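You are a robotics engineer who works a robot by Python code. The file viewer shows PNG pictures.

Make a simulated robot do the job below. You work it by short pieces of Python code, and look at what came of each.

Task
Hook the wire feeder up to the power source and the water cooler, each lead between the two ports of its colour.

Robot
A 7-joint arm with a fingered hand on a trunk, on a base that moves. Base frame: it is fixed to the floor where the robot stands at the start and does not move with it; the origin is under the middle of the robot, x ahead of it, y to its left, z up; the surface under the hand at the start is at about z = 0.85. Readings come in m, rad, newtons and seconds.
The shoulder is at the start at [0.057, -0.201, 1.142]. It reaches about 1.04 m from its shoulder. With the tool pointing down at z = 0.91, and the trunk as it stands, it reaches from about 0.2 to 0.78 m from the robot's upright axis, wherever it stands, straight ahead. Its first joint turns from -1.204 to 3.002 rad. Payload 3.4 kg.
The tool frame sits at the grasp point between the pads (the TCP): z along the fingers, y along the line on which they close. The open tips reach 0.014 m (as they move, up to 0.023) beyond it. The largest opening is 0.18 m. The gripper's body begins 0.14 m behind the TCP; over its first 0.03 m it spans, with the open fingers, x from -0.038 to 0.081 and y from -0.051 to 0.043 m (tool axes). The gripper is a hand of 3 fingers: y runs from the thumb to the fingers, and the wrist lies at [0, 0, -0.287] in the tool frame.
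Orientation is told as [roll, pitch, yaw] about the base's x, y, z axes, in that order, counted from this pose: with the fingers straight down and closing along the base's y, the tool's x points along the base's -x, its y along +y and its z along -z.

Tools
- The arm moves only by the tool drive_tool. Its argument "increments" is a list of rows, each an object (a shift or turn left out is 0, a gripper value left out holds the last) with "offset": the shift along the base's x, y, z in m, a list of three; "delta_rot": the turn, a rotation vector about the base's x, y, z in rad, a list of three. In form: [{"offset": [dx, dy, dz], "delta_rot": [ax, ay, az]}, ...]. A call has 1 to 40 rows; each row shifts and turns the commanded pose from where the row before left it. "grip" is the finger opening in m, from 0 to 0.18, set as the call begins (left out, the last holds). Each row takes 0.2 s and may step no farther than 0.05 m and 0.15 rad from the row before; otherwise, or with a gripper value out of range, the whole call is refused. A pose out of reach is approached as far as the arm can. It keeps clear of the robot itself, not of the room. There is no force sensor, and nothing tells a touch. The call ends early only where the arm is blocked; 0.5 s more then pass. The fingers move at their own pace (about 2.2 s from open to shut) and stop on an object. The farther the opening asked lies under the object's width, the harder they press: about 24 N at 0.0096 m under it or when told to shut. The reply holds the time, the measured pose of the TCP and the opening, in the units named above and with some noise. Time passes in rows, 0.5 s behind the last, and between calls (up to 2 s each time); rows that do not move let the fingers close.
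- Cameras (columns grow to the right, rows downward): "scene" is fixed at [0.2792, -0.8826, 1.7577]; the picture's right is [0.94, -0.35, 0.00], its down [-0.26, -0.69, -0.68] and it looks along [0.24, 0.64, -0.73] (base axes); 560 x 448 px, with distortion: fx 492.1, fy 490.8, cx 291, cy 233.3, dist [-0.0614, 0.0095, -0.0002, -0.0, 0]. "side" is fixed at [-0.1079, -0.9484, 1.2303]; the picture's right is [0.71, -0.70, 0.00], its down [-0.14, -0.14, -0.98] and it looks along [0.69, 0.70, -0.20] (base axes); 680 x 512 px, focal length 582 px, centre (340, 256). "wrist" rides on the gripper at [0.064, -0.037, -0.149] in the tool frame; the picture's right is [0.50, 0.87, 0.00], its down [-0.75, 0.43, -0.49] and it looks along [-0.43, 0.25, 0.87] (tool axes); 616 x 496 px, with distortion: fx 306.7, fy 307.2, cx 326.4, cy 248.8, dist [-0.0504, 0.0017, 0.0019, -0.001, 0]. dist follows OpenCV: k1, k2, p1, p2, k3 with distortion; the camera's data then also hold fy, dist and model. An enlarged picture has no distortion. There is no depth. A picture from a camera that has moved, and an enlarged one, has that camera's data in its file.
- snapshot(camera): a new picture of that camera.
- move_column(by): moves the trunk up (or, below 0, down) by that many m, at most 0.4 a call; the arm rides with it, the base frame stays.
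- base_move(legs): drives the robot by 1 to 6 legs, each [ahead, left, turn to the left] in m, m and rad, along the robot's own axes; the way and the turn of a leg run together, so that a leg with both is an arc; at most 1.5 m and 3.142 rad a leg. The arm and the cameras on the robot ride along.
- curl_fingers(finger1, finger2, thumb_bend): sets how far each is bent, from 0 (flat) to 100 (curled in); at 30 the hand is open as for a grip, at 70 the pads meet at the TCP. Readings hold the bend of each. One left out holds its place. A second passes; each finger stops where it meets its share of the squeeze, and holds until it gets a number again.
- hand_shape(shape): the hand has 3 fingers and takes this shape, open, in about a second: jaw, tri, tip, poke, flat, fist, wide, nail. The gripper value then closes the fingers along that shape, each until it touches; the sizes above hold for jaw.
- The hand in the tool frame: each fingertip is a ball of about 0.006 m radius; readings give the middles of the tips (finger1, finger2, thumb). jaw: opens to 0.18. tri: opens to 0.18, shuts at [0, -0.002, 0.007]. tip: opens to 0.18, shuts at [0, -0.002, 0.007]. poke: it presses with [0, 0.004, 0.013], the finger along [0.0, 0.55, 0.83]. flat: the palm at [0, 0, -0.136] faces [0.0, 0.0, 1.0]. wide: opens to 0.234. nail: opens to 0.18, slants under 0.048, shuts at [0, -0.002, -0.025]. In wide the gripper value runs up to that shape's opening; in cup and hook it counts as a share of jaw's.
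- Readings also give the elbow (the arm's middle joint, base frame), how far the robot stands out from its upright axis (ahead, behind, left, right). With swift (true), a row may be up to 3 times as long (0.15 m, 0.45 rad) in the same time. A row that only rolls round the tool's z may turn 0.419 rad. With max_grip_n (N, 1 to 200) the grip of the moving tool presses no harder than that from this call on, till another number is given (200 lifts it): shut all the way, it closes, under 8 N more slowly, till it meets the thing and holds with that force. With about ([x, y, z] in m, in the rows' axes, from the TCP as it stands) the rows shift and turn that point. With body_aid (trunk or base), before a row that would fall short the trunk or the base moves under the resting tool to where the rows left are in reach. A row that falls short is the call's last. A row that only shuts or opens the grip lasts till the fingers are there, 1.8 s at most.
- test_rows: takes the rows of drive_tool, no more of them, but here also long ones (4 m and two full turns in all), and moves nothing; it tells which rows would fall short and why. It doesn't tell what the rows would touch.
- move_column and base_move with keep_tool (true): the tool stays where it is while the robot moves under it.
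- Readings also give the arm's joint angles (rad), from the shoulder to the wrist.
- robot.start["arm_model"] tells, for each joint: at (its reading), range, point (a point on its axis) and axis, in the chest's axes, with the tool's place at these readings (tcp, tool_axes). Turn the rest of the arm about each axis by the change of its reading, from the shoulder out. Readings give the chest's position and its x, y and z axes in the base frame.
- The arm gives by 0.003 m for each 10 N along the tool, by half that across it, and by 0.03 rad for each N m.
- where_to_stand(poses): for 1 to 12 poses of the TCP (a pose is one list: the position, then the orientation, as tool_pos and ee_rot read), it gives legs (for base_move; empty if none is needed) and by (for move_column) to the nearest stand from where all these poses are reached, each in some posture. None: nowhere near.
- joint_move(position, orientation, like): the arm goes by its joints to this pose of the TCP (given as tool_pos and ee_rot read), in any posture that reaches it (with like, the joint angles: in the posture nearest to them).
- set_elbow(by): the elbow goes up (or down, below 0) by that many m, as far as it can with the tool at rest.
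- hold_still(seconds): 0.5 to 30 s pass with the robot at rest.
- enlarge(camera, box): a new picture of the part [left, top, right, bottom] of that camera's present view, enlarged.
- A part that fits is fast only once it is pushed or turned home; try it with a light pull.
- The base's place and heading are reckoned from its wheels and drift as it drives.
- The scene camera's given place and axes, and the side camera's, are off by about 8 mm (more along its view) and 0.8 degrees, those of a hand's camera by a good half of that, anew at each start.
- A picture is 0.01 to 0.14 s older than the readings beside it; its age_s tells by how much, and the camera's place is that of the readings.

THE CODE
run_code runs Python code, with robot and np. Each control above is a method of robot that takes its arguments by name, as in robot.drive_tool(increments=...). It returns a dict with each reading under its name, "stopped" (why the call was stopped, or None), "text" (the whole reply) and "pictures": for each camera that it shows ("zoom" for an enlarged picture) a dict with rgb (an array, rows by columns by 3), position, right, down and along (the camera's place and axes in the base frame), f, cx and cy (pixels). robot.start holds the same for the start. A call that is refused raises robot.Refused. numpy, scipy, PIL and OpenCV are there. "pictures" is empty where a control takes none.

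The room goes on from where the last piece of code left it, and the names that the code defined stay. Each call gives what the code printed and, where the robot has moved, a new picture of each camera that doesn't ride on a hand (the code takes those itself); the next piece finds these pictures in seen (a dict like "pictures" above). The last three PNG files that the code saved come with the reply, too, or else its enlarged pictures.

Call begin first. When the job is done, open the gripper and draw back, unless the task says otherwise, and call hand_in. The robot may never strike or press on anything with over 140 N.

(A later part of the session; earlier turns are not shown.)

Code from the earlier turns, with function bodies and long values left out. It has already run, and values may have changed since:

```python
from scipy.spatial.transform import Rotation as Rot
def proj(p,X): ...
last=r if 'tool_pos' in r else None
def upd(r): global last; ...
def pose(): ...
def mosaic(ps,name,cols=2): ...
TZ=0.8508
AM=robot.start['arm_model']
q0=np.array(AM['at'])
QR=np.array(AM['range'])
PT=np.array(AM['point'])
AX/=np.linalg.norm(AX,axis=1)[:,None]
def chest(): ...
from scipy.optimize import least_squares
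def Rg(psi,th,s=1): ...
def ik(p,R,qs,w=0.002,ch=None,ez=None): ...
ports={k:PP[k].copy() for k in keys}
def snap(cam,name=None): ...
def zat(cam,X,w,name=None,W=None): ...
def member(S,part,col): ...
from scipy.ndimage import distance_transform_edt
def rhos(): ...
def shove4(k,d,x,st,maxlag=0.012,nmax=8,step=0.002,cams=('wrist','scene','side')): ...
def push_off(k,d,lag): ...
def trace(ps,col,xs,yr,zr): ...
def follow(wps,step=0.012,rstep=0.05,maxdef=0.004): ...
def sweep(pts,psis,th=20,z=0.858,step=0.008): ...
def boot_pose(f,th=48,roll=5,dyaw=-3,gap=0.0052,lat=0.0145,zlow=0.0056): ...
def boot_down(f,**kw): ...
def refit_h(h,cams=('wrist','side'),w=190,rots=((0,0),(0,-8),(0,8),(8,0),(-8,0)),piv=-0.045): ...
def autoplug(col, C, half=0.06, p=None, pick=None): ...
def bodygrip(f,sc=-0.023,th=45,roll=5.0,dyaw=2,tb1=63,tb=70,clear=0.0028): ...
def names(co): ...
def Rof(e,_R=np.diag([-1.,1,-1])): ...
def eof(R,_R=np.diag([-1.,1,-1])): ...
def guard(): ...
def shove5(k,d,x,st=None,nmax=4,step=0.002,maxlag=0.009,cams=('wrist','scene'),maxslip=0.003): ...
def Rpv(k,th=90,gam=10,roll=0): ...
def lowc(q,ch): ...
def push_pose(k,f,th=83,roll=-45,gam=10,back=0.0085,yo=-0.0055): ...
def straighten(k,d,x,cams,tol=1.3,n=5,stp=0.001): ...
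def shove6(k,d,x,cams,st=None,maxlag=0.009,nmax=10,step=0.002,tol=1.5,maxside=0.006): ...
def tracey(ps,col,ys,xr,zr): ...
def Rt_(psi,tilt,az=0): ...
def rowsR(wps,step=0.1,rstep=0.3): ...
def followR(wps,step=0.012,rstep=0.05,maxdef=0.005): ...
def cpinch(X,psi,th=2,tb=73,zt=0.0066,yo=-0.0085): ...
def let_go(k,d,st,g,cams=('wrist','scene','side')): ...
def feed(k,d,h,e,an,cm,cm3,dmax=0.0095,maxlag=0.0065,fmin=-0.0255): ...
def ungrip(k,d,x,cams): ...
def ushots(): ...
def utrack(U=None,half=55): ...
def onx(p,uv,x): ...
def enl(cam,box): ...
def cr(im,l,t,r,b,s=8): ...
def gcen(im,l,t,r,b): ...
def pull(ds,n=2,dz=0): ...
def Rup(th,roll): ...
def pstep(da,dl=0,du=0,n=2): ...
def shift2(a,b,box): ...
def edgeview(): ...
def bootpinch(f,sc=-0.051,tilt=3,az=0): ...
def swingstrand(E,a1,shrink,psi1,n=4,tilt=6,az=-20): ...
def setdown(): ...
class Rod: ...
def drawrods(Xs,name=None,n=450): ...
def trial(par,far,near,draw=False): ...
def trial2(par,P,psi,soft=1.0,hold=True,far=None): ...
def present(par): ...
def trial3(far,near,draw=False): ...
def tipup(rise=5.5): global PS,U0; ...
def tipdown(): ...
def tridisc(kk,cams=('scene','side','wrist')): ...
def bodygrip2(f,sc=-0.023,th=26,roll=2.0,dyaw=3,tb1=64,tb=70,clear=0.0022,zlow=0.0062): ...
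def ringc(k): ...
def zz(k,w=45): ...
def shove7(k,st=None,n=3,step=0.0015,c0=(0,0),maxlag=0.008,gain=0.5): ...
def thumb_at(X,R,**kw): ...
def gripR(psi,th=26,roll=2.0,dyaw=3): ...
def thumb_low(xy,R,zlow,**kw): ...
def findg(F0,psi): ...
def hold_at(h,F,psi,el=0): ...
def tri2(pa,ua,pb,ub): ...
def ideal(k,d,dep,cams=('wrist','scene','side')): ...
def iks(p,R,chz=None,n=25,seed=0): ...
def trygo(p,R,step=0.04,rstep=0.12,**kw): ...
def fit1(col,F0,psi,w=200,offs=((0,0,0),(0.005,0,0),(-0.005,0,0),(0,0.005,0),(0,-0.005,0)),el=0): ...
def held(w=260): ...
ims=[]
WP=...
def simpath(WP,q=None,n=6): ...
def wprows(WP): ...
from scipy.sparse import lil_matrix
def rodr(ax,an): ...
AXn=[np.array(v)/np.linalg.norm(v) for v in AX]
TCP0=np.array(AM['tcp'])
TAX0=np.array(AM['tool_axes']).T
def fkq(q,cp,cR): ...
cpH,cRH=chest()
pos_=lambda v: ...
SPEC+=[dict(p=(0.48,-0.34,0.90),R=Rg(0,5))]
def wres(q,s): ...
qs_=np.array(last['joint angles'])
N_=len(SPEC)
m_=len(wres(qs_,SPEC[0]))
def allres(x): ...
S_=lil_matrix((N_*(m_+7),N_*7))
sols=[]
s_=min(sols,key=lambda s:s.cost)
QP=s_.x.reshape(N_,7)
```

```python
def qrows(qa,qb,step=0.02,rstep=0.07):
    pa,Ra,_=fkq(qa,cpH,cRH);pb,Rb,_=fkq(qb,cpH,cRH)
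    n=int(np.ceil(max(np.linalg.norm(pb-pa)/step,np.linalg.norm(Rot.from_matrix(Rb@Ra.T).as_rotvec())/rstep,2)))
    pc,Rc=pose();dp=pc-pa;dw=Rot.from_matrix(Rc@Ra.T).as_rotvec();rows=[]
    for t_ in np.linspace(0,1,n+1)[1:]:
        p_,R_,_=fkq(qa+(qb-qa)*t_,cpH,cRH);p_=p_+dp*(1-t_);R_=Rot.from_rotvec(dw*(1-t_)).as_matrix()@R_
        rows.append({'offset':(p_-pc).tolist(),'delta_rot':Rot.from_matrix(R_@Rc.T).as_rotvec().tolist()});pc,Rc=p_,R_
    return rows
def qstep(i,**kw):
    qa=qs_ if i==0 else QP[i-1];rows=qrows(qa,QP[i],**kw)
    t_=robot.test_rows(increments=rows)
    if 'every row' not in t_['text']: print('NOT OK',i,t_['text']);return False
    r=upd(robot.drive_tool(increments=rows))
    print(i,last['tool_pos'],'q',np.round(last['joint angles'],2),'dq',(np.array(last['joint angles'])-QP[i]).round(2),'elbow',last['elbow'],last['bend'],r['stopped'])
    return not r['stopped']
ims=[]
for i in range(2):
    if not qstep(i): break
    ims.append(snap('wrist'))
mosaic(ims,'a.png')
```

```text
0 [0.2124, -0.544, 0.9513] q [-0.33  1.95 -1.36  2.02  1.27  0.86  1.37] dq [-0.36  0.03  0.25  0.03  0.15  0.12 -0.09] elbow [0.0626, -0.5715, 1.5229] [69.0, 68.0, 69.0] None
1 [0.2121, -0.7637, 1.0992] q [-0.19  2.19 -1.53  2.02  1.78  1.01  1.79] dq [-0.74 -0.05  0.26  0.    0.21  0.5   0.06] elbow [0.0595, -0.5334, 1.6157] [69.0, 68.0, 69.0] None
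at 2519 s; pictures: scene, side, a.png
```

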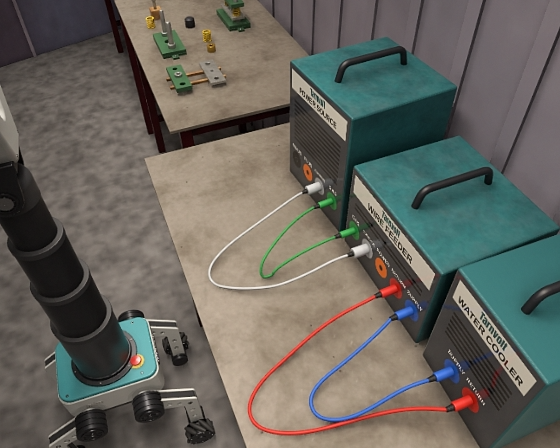

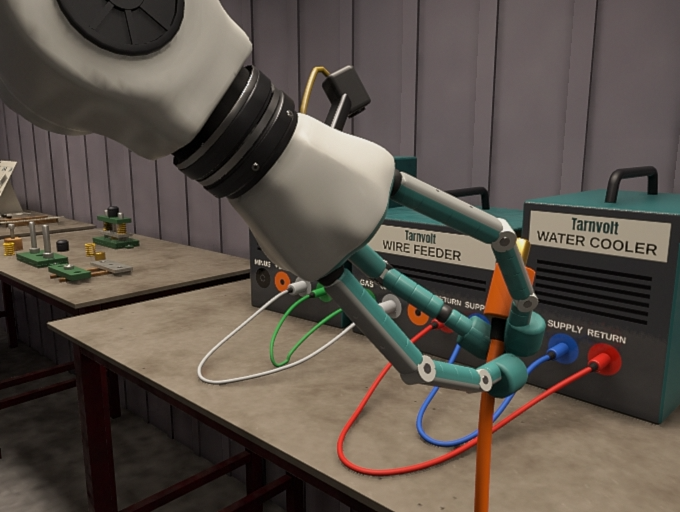

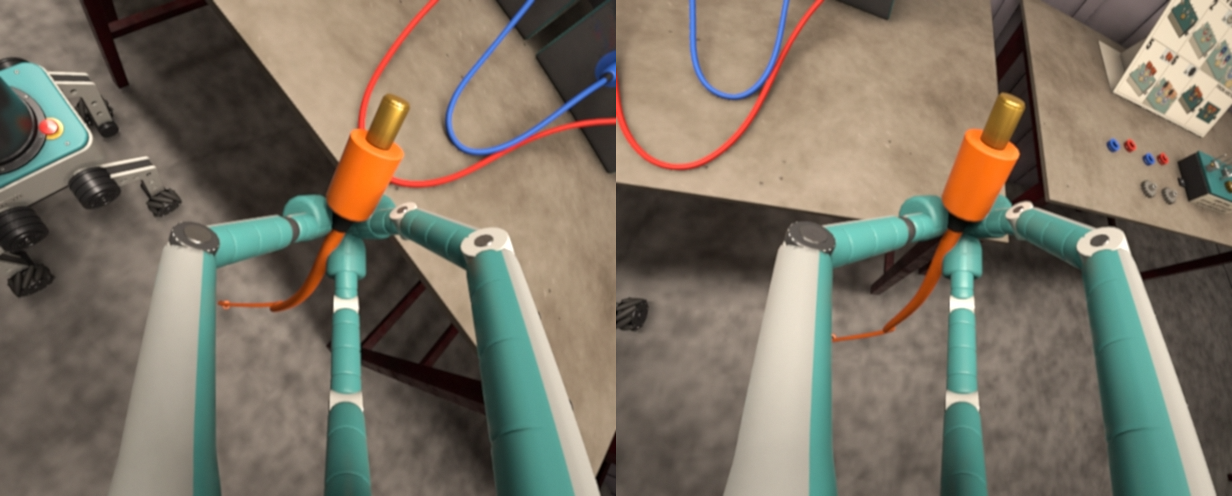

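```python
def qjump(qb):
    qa=np.array(last['joint angles']);pb,Rb,_=fkq(qb,*chest());pa,_,_=fkq(qa,*chest())
    dev=max(np.linalg.norm(fkq(qa+(qb-qa)*t_,*chest())[0]-(pa+(pb-pa)*t_)) for t_ in (0.25,0.5,0.75))
    if dev>0.05: print('too much swing',dev);return False
    t0=last['time'];r=upd(robot.joint_move(position=pb.tolist(),orientation=eof(Rb).tolist(),like=list(map(float,qb))))
    print('jump dev %.3f dt %.1f'%(dev,last['time']-t0),last['tool_pos'],'dq',(np.array(last['joint angles'])-qb).round(2),last['elbow'],last['bend'],r['stopped']);return not r['stopped']
ok=qjump(QP[1]);ims=[snap('wrist')]
ok=ok and qstep(2);ims.append(snap('wrist'))
mosaic(ims,'a.png')
```

```text
jump dev 0.007 dt 4.9 [0.2114, -0.7632, 1.0998] dq [-0.01  0.   -0.01  0.   -0.01  0.03  0.01] [-0.0927, -0.5205, 1.6003] [69.0, 68.0, 69.0] None
2 [0.2167, -0.942, 1.2518] q [ 0.53  2.31 -1.54  1.75  1.69  0.28  2.04] dq [-0.38  0.01  0.01  0.01 -0.01  0.32  0.22] elbow [-0.1034, -0.5058, 1.6238] [69.0, 68.0, 69.0] None
at 2527 s; pictures: scene, side, a.png
```

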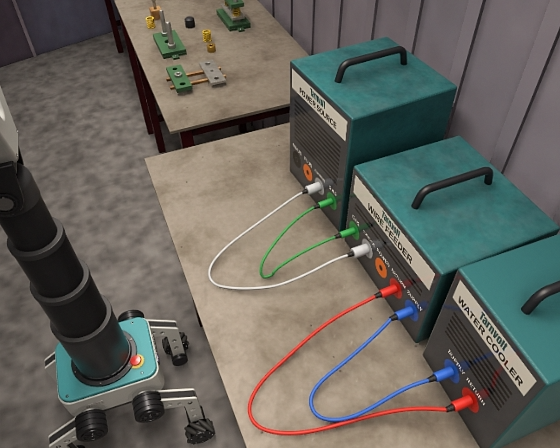

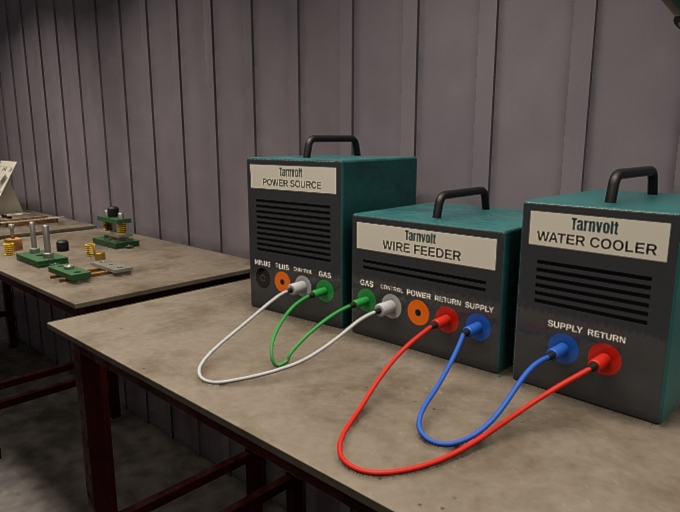

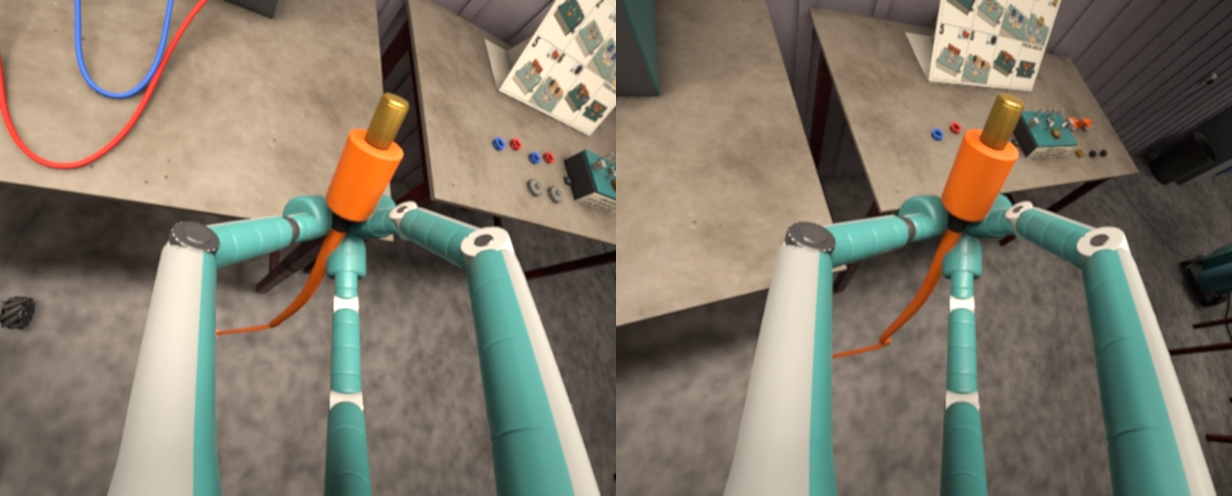

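```python
ims=[]
for i in range(3,8):
    if not qjump(QP[i]): break
    if i in (4,7): ims.append(snap('wrist'))
upd(robot.hold_still(seconds=3))
mosaic(ims,'a.png');print(last['fingertips'])
```

```text
jump dev 0.025 dt 4.6 [0.2097, -0.9864, 1.4012] dq [ 0.    0.01 -0.    0.01  0.01 -0.   -0.01] [-0.2023, -0.5075, 1.4908] [69.0, 68.0, 69.0] None
jump dev 0.016 dt 1.5 [0.1719, -0.9287, 1.5474] dq [-0.24  0.11 -0.02 -0.01  0.25  0.2  -0.07] [-0.2394, -0.4805, 1.4781] [69.0, 68.0, 69.0] None
jump dev 0.047 dt 2.3 [0.2091, -0.6619, 1.7039] dq [-0.41  0.31  0.03 -0.02  0.39  0.35 -0.24] [-0.2533, -0.4734, 1.4283] [69.0, 68.0, 69.0] None
jump dev 0.031 dt 3.4 [0.2057, -0.568, 1.8641] dq [-0.16  0.    0.17 -0.01  0.01 -0.    0.  ] [-0.0186, -0.5833, 1.4352] [69.0, 68.0, 69.0] None
jump dev 0.012 dt 2.4 [0.2157, -0.4683, 1.965] dq [-0.05 -0.02  0.08  0.02 -0.03 -0.02  0.03] [0.0632, -0.5692, 1.5356] [69.0, 68.0, 69.0] None
[[0.0055, 0.0068, 0.0062], [-0.007, 0.0105, 0.0091], [0.0, -0.0073, 0.0064]]
at 2544 s; pictures: scene, side, a.png
```

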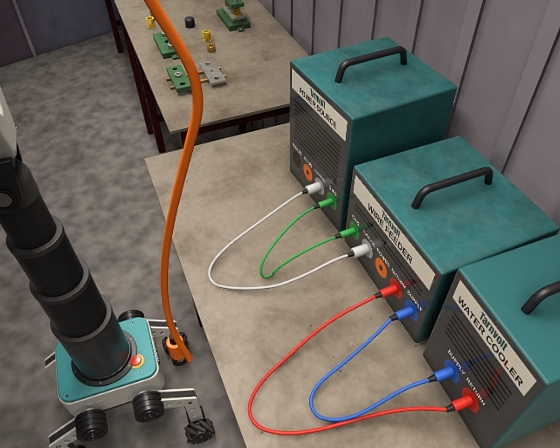

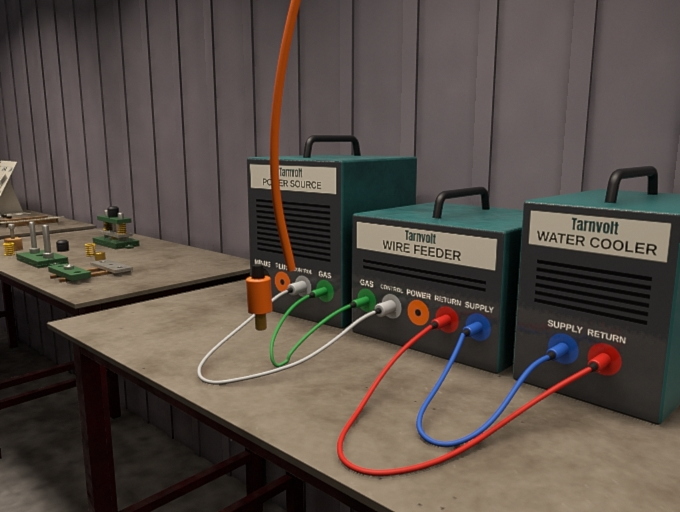

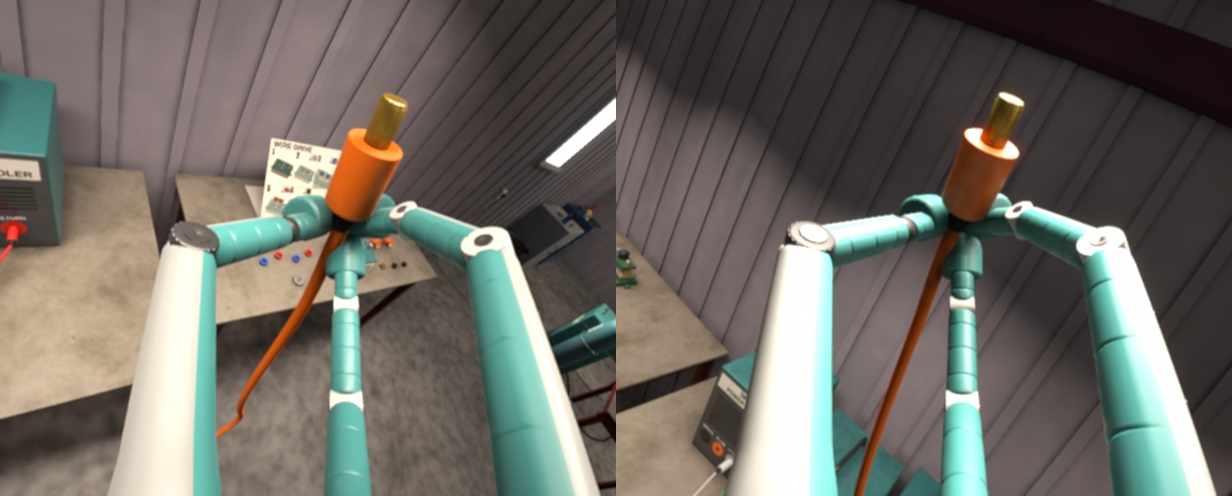

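```python
def blobB(verbose=True):
    out=[]
    for c_ in ('scene','side'):
        p__=snap(c_);out.append(p__)
    return out
ims=[]
for i in range(3):
    upd(robot.hold_still(seconds=3.3));ims.append(zat('side',[0.2,-0.47,1.05],220))
ps_=zat('scene',[0.2,-0.47,1.05],220)
mosaic(ims+[ps_],'a.png')
```

```text
at 2557 s; pictures: scene, side, a.png
```

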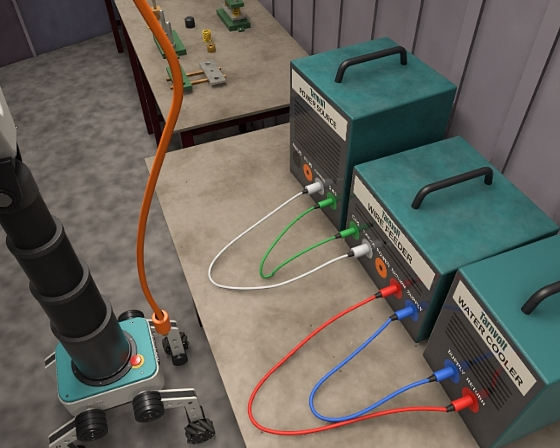

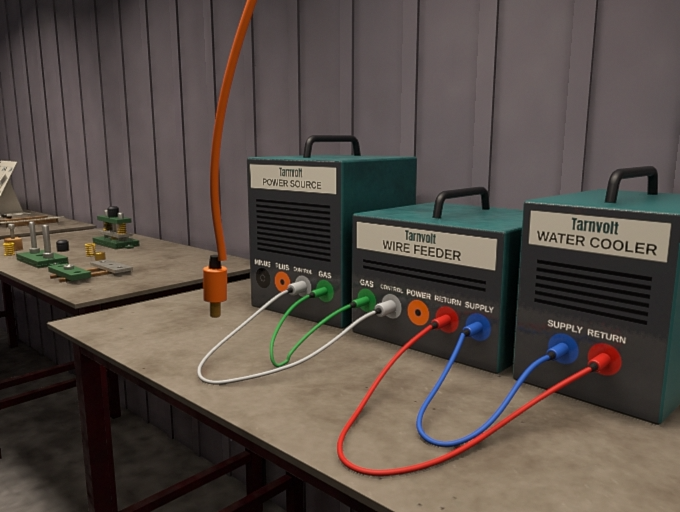

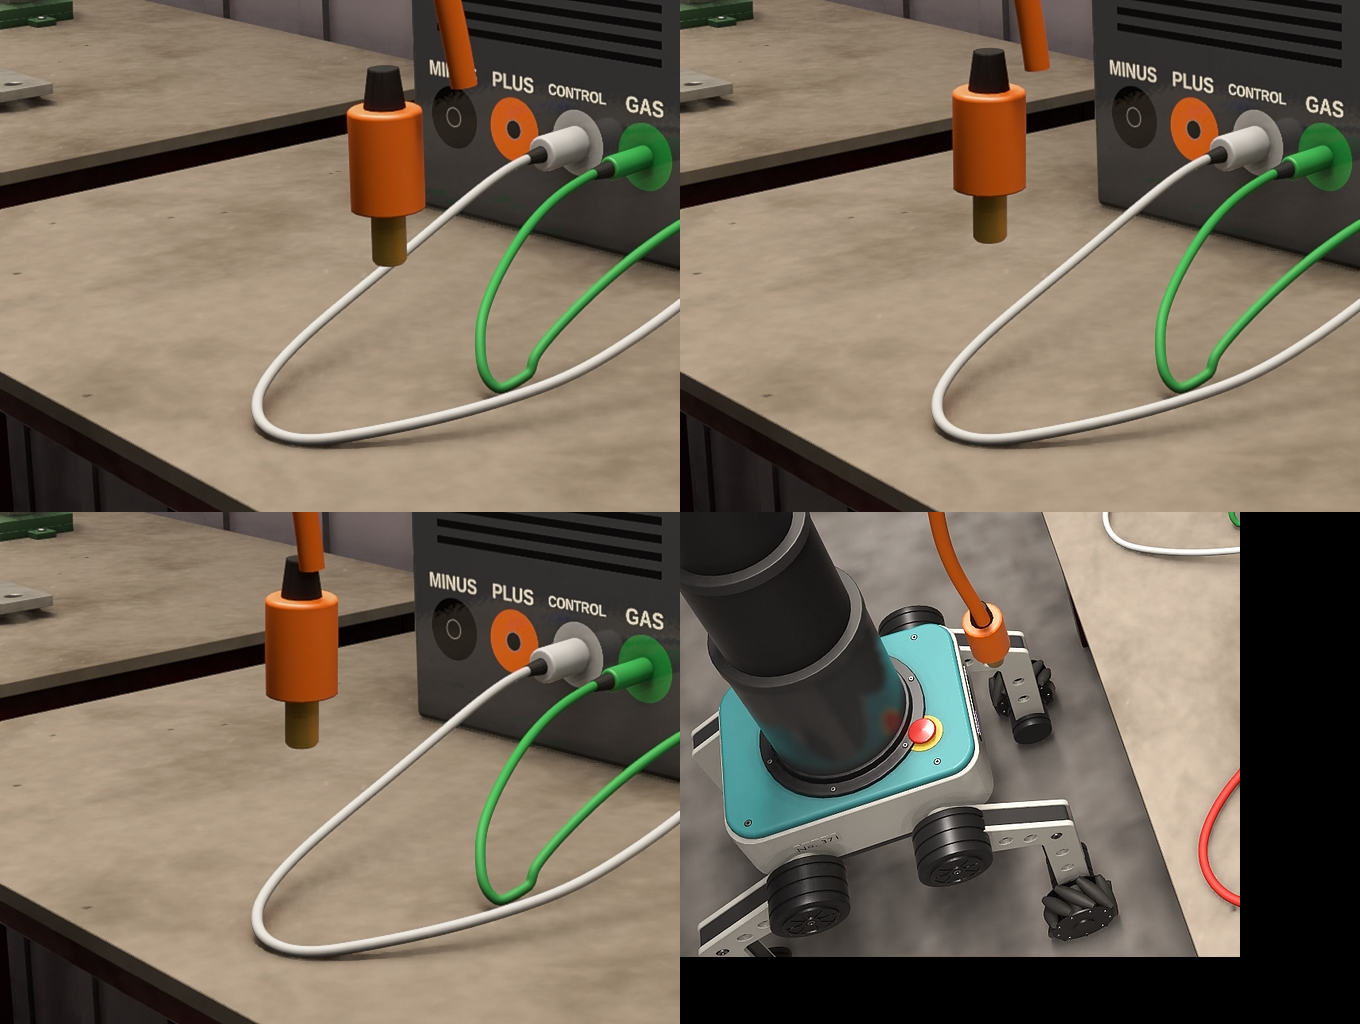

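```python
def glide(p,R,n=28):
    pc,Rc=pose();w_=Rot.from_matrix(R@Rc.T).as_rotvec();rows=[{'offset':((np.array(p)-pc)/n).tolist(),'delta_rot':(w_/n).tolist()}]*n
    t_=robot.test_rows(increments=rows)
    if 'every row' not in t_['text']: print('NOT OK',t_['text']);return False
    r=upd(robot.drive_tool(increments=rows));print(last['tool_pos'],'q',np.round(last['joint angles'],2),'elbow',last['elbow'],last['bend'],r['stopped'],'t',last['time'])
    return not r['stopped']
simpath([([0.42,-0.25,1.94],Rg(50,92)),([0.47,0.16,1.84],Rg(75,85)),([0.55,0.19,1.77],Rg(72,82))])
ok=glide([0.42,-0.25,1.94],Rg(50,92),28) and glide([0.47,0.16,1.84],Rg(75,85),37)
ims=[]
for i in range(3):
    upd(robot.hold_still(seconds=0.6));ims.append(zat('side',[0.5,0.16,0.95],200))
mosaic(ims,'a.png')
```

```text
[0.42, -0.25, 1.94] [ 2.24  1.06 -0.78  1.61  2.01 -1.23  1.81] err 0.0000 elbow [ 0.17 -0.53  1.57]
[0.47, 0.16, 1.84] [ 2.06  0.49 -0.98  1.71  1.86 -0.8   1.89] err 0.0000 elbow [ 0.32 -0.37  1.61]
[0.55, 0.19, 1.77] [ 1.98  0.43 -1.08  1.65  1.77 -0.75  1.82] err 0.0000 elbow [ 0.34 -0.35  1.58]
[0.4225, -0.2504, 1.9395] q [ 2.25  1.04 -0.76  1.59  1.99 -1.25  1.82] elbow [0.1723, -0.5215, 1.574] [69.0, 67.0, 69.0] None t 2565.6
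[0.4701, 0.1614, 1.8403] q [ 2.07  0.49 -0.96  1.71  1.84 -0.81  1.91] elbow [0.3202, -0.3612, 1.6046] [69.0, 67.0, 69.0] None t 2574.3
at 2576 s; pictures: scene, side, a.png
```

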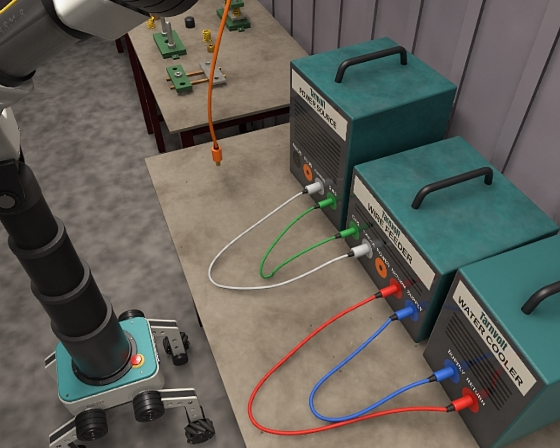

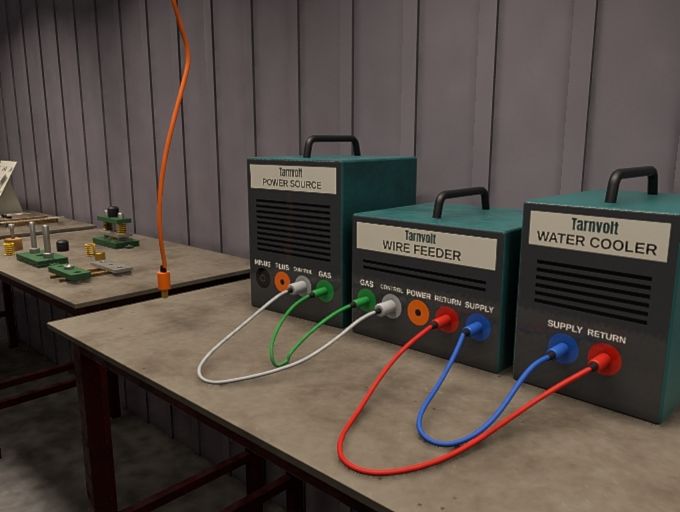

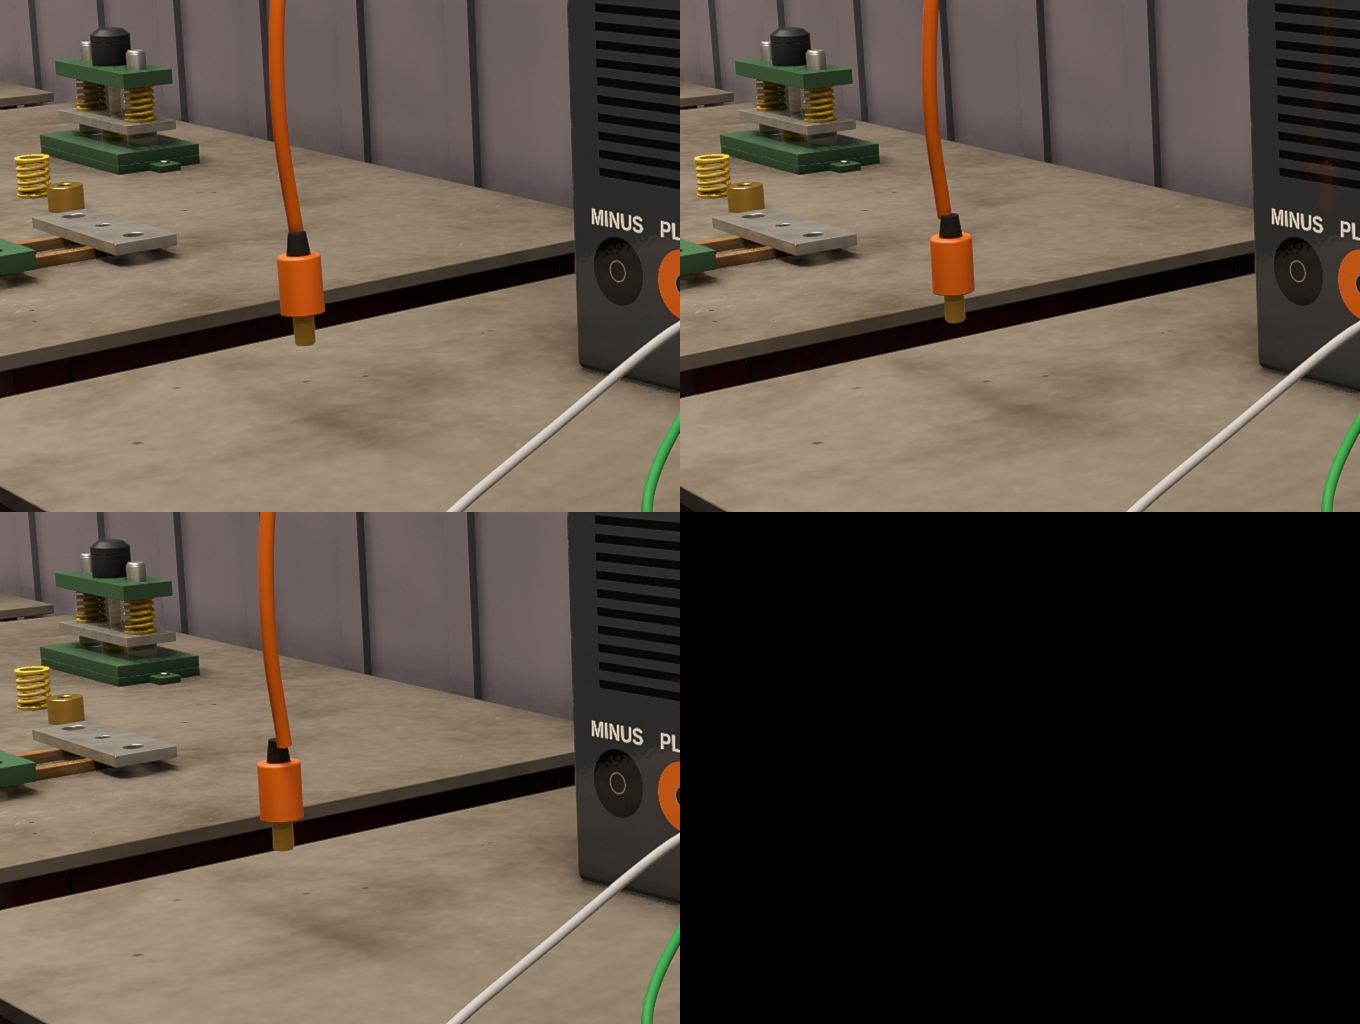

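```python
def findB(X0,half=0.12):
    # triangulate the orange plug body as the thickest orange spot near X0 in both fixed cameras
    obs=[];ims=[]
    for c_,w_ in (('scene',130),('side',160)):
        p__=zat(c_,X0,w_);m__=member(p__['rgb'].astype(float),'body','orange');D_=distance_transform_edt(m__)
        for kk in ('P_orange','F_orange'):
            uv=proj(p__,ports[kk][None])[0];yy,xx=np.ogrid[:D_.shape[0],:D_.shape[1]];D_[(xx-uv[0])**2+(yy-uv[1])**2<55**2]=0
        D2=D_>0.85*D_.max();yy,xx=np.nonzero(D2);obs+=[p__,(xx.mean()+.5,yy.mean()+.5)];ims.append(p__)
    X_=tri2(*obs);print('B body',X_.round(3),'h %.3f'%(X_[2]-TZ));return X_,ims
glide([0.575,0.165,1.815],Rg(70,84),28)
upd(robot.hold_still(seconds=6))
for i in range(3):
    upd(robot.hold_still(seconds=0.6));XB,ims=findB([0.575,0.165,0.92])
mosaic(ims,'a.png')
```

```text
[0.574, 0.1633, 1.8149] q [ 2.02  0.42 -1.02  1.52  1.82 -0.83  1.76] elbow [0.3397, -0.3342, 1.5933] [69.0, 67.0, 69.0] None t 2584.7
Traceback (most recent call last):
  File "code423", line 13, in <module>
    upd(robot.hold_still(seconds=0.6));XB,ims=findB([0.575,0.165,0.92])
                                              ~~~~~^^^^^^^^^^^^^^^^^^^^
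  File "code423", line 7, in findB
    uv=proj(p__,ports[kk][None])[0];yy,xx=np.ogrid[:D_.shape[0],:D_.shape[1]];D_[(xx-uv[0])**2+(yy-uv[1])**2<55**2]=0
                                                                                     ~~^^^
IndexError: invalid index to scalar variable.
at 2591 s; pictures: scene, side, 6605_zoom.png
```

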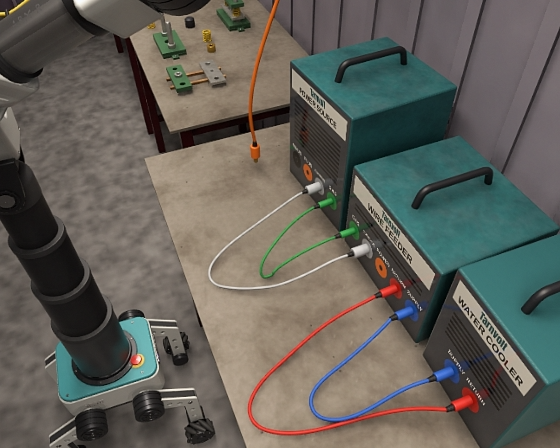

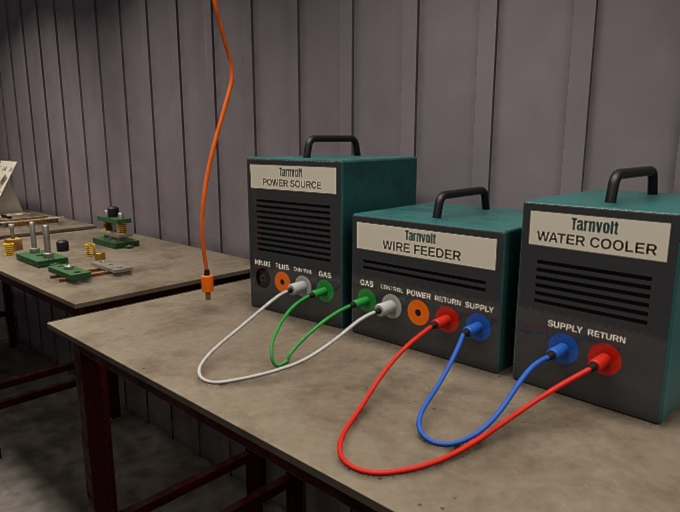

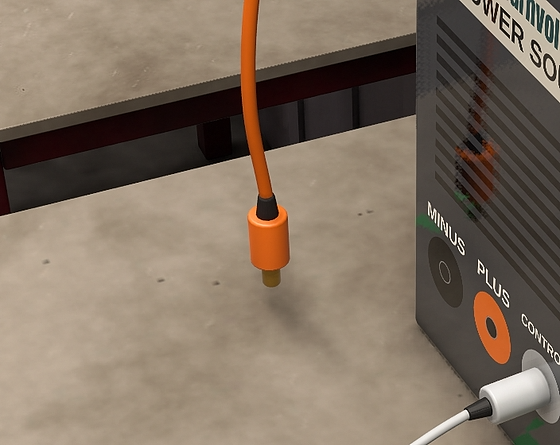

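```python
def findB(X0):
    obs=[];ims=[]
    for c_,w_ in (('scene',130),('side',160)):
        p__=zat(c_,X0,w_);m__=member(p__['rgb'].astype(float),'body','orange');D_=distance_transform_edt(m__)
        for kk in ('P_orange','F_orange'):
            uv=np.ravel(proj(p__,ports[kk]));yy,xx=np.ogrid[:D_.shape[0],:D_.shape[1]];D_[(xx-uv[0])**2+(yy-uv[1])**2<55**2]=0
        D2=D_>0.85*D_.max();yy,xx=np.nonzero(D2);obs+=[p__,(xx.mean()+.5,yy.mean()+.5)];ims.append(p__)
    X_=tri2(*obs);print('B body',X_.round(3),'h %.3f'%(X_[2]-TZ));return X_,ims
for i in range(3):
    upd(robot.hold_still(seconds=0.6));XB,ims=findB([0.575,0.165,0.92])
mosaic(ims,'a.png')
```

```text
B body [0.564 0.161 0.912] h 0.061
B body [0.563 0.162 0.913] h 0.062
B body [0.563 0.161 0.913] h 0.062
at 2595 s; pictures: scene, side, a.png
```

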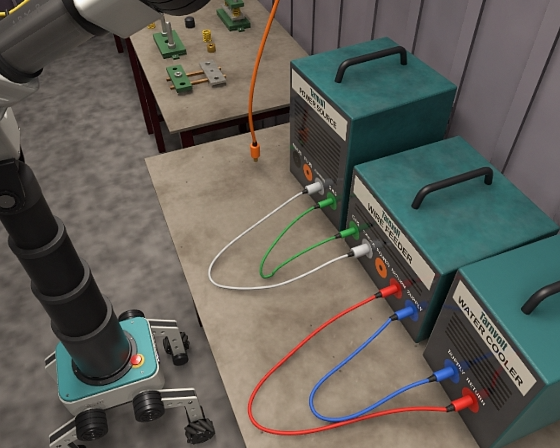

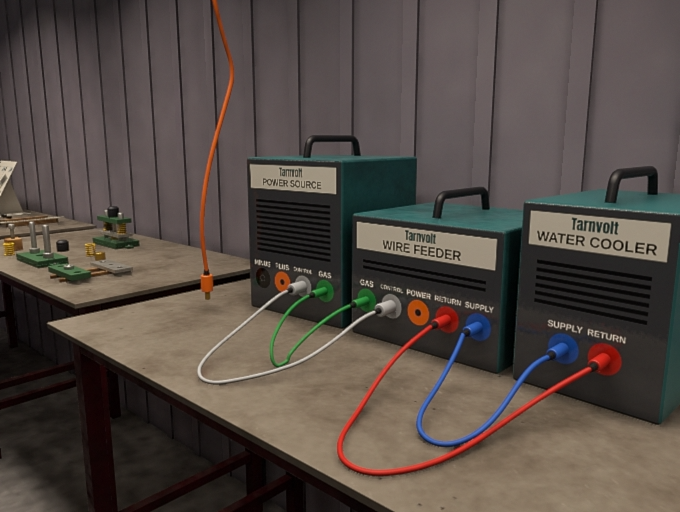

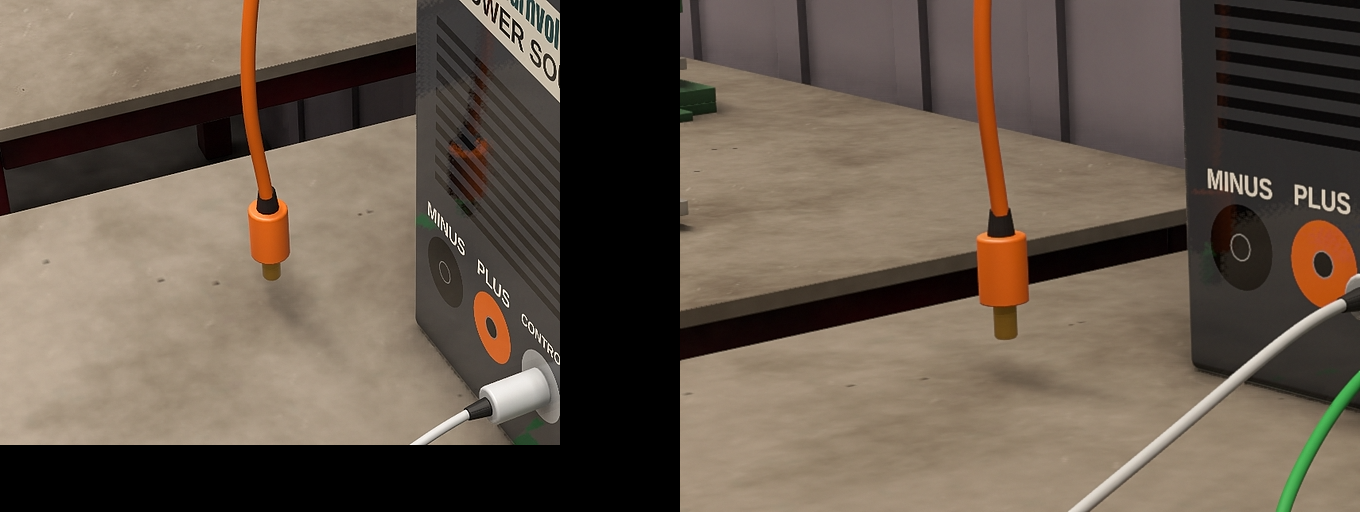

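```python
glide([0.605,0.175,1.805],Rg(68,83),18)
glide([0.605,0.175,1.789],Rg(68,83),5)
XB,i0=findB([0.59,0.17,0.89])
glide([0.55,0.155,1.768],Rg(70,82),8)
XB,i1=findB([0.57,0.17,0.89])
glide([0.48,0.13,1.70],Rg(74,80),10)
XB,i2=findB([0.55,0.16,0.88])
mosaic([i0[0],i1[0]]+i2,'a.png')
```

```text
[0.6038, 0.1718, 1.8064] q [ 2.02  0.38 -1.04  1.46  1.78 -0.82  1.75] elbow [0.3484, -0.3195, 1.5973] [69.0, 67.0, 69.0] None t 2598.8
[0.6054, 0.1743, 1.7878] q [ 2.    0.4  -1.08  1.51  1.77 -0.79  1.77] elbow [0.3445, -0.3238, 1.5884] [69.0, 67.0, 69.0] None t 2600.3
B body [0.591 0.173 0.888] h 0.037
[0.549, 0.1563, 1.7681] q [ 1.98  0.51 -1.05  1.72  1.76 -0.79  1.87] elbow [0.333, -0.3665, 1.5728] [69.0, 67.0, 69.0] None t 2602.5
B body [0.58  0.187 0.875] h 0.025
[0.4815, 0.1314, 1.7014] q [ 1.9   0.69 -1.03  2.02  1.78 -0.74  1.94] elbow [0.3137, -0.4207, 1.5404] [69.0, 67.0, 69.0] None t 2606.1
B body [0.428 0.118 0.956] h 0.105
at 2606 s; pictures: scene, side, a.png
```

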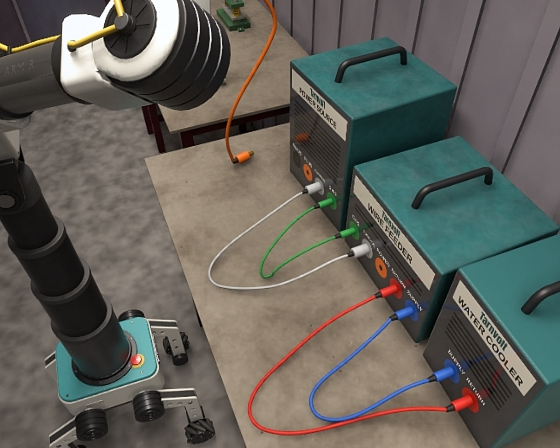

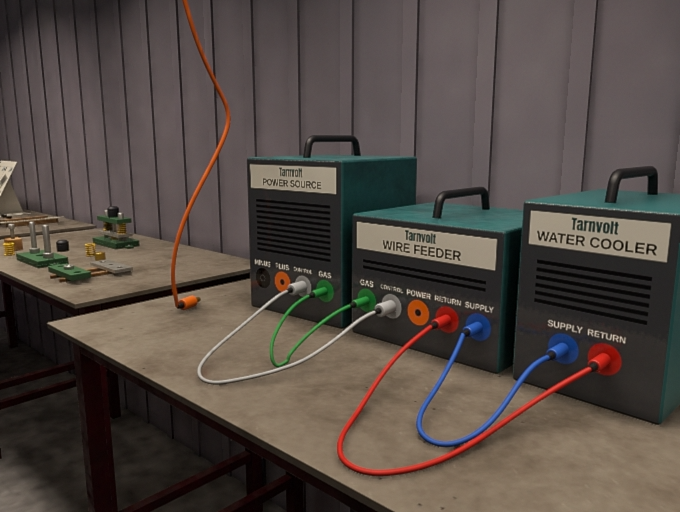

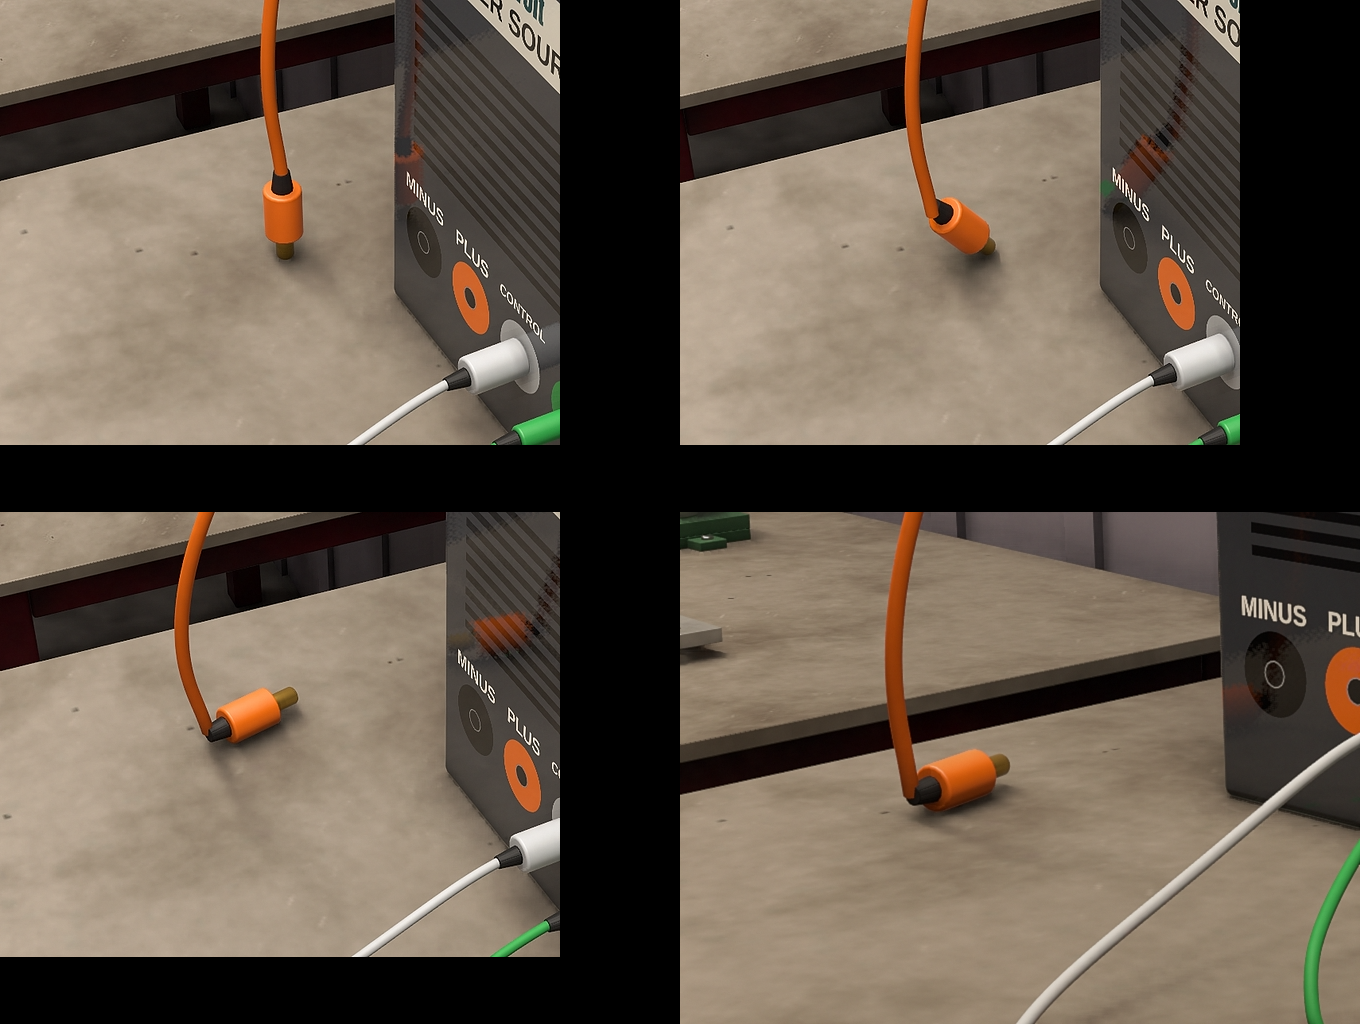

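```python
simpath([([0.30,0.12,1.60],Rg(100,72)),([0.30,0.0,1.45],Rg(100,60)),([0.33,-0.15,1.28],Rg(90,45)),([0.38,-0.30,1.10],Rg(60,25)),([0.46,-0.36,0.95],Rg(20,10)),([0.48,-0.34,0.88],Rg(0,3))])
glide([0.30,0.12,1.60],Rg(100,72),18)
mosaic([zat('side',[0.45,0.1,1.05],330),snap('wrist')],'a.png')
```

```text
[0.3, 0.12, 1.6] [ 1.69  0.75 -0.78  2.26  2.26 -0.88  1.59] err 0.0000 elbow [ 0.31 -0.45  1.48]
[0.3, 0.0, 1.45] [ 1.43  1.11 -0.7   2.42  2.44 -1.09  1.27] err 0.0000 elbow [ 0.21 -0.54  1.42]
[0.33, -0.15, 1.28] [ 1.17  1.56 -0.84  2.49  2.31 -1.14  0.9 ] err 0.0000 elbow [ 0.05 -0.59  1.43]
[0.38, -0.3, 1.1] [-0.31  2.36 -0.27  2.46  2.1  -0.19  0.97] err 0.0003 elbow [ 0.13 -0.48  1.67]
[0.46, -0.36, 0.95] [-1.03  2.12  0.22  2.13  1.1  -0.57  2.43] err 0.0172 elbow [ 0.21 -0.53  1.5 ]
[0.48, -0.34, 0.88] [-1.13  2.55  0.05  1.99  1.2  -0.26  2.98] err 0.0277 elbow [ 0.32 -0.42  1.53]
[0.298, 0.1212, 1.6017] q [ 1.71  0.75 -0.79  2.26  2.26 -0.86  1.6 ] elbow [0.3116, -0.4463, 1.485] [69.0, 67.0, 69.0] None t 2610.8
at 2611 s; pictures: scene, side, a.png
```

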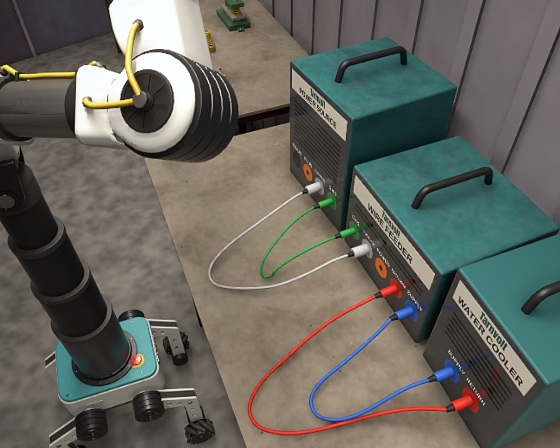

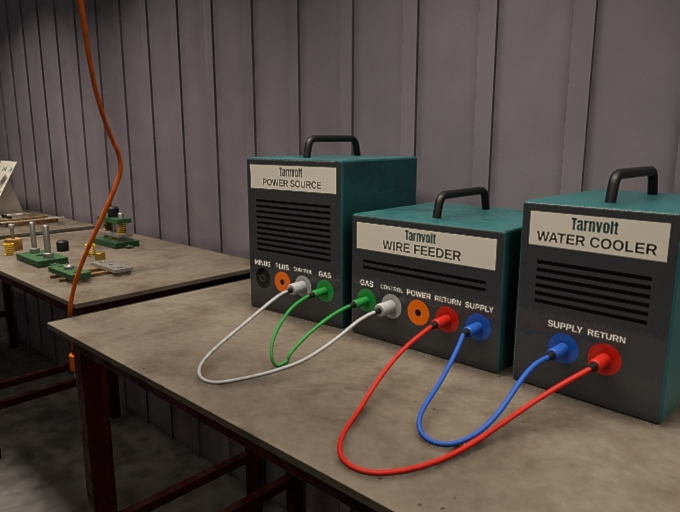

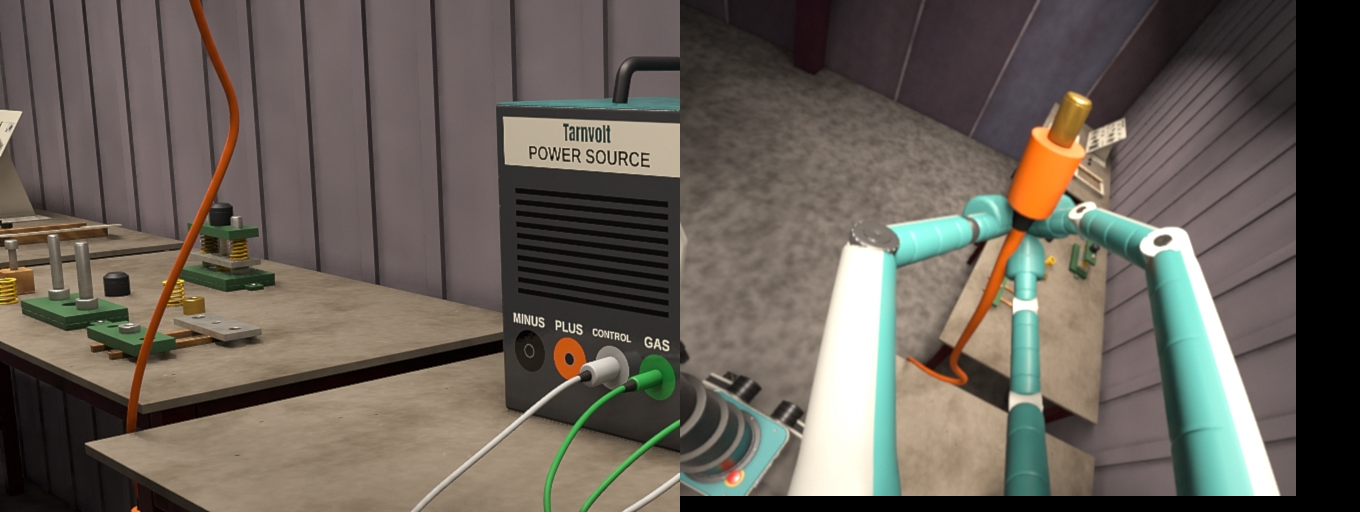

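```python
simpath([([0.34,0.31,1.66],Rg(95,75)),([0.34,0.32,1.85],Rg(92,88)),([0.43,0.2,1.85],Rg(75,88))])
ok=glide([0.34,0.31,1.66],Rg(95,75),14)
i0=zat('side',[0.36,0.3,0.9],200)
ok=ok and glide([0.34,0.32,1.85],Rg(92,88),19)
i1=zat('side',[0.36,0.3,0.9],200)
mosaic([i0,i1],'a.png')
```

```text
[0.34, 0.31, 1.66] [ 1.95  0.32 -1.1   1.96  1.87 -0.65  1.85] err 0.0000 elbow [ 0.36 -0.3   1.57]
[0.34, 0.32, 1.85] [ 2.11  0.2  -0.97  1.65  1.89 -0.63  1.89] err 0.0000 elbow [ 0.34 -0.26  1.63]
[0.43, 0.2, 1.85] [ 2.15  0.49 -1.07  1.79  1.75 -0.66  2.09] err 0.0000 elbow [ 0.31 -0.36  1.63]
[0.3387, 0.3095, 1.6575] q [ 1.96  0.32 -1.11  1.98  1.85 -0.64  1.89] elbow [0.3592, -0.2969, 1.5778] [69.0, 67.0, 69.0] None t 2616.7
[0.3429, 0.3217, 1.85] q [ 2.11  0.2  -0.96  1.65  1.88 -0.63  1.9 ] elbow [0.3392, -0.2526, 1.6353] [69.0, 67.0, 71.0] None t 2621.4
at 2621 s; pictures: scene, side, a.png
```

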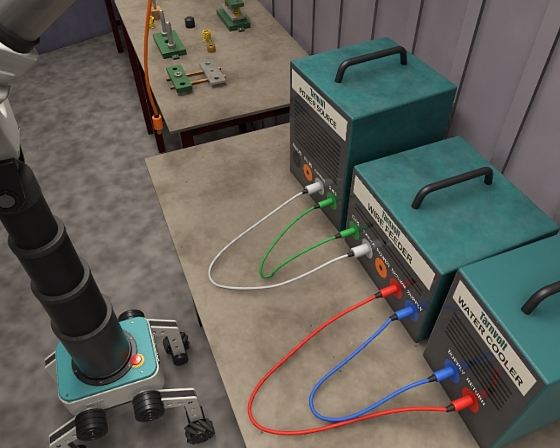

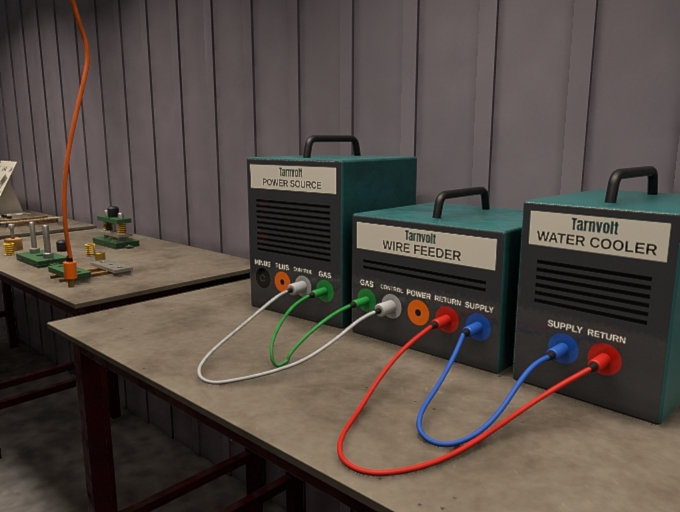

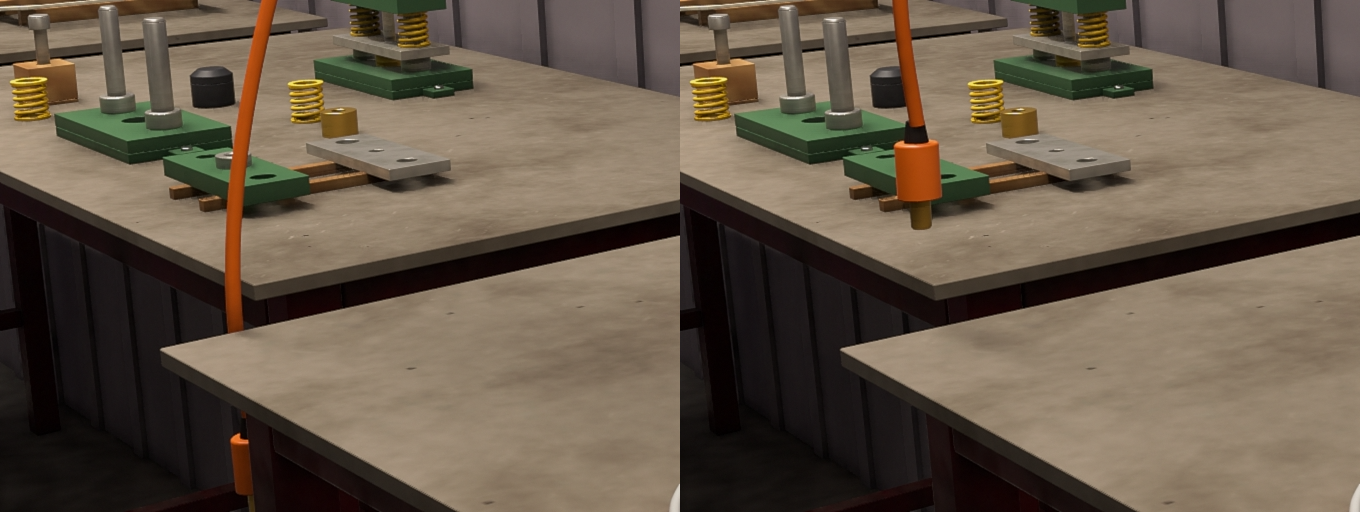

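```python
print(last['fingertips'],last['bend'])
i0=held(240)
glide([0.44,0.20,1.85],Rg(70,88),19);print(last['fingertips'],last['bend'])
mosaic([i0,snap('wrist')],'a.png')
```

```text
[[0.0057, 0.0069, 0.0073], [-0.0079, 0.0118, 0.0091], [-0.0002, -0.0056, 0.0068]] [69.0, 67.0, 71.0]
[0.4397, 0.2001, 1.8502] q [ 2.22  0.5  -1.16  1.83  1.62 -0.63  2.26] elbow [0.2933, -0.3597, 1.6465] [69.0, 67.0, 71.0] None t 2628.2
[[0.0057, 0.0069, 0.0073], [-0.0079, 0.0118, 0.0091], [-0.0002, -0.0056, 0.0068]] [69.0, 67.0, 71.0]
at 2628 s; pictures: scene, side, a.png
```

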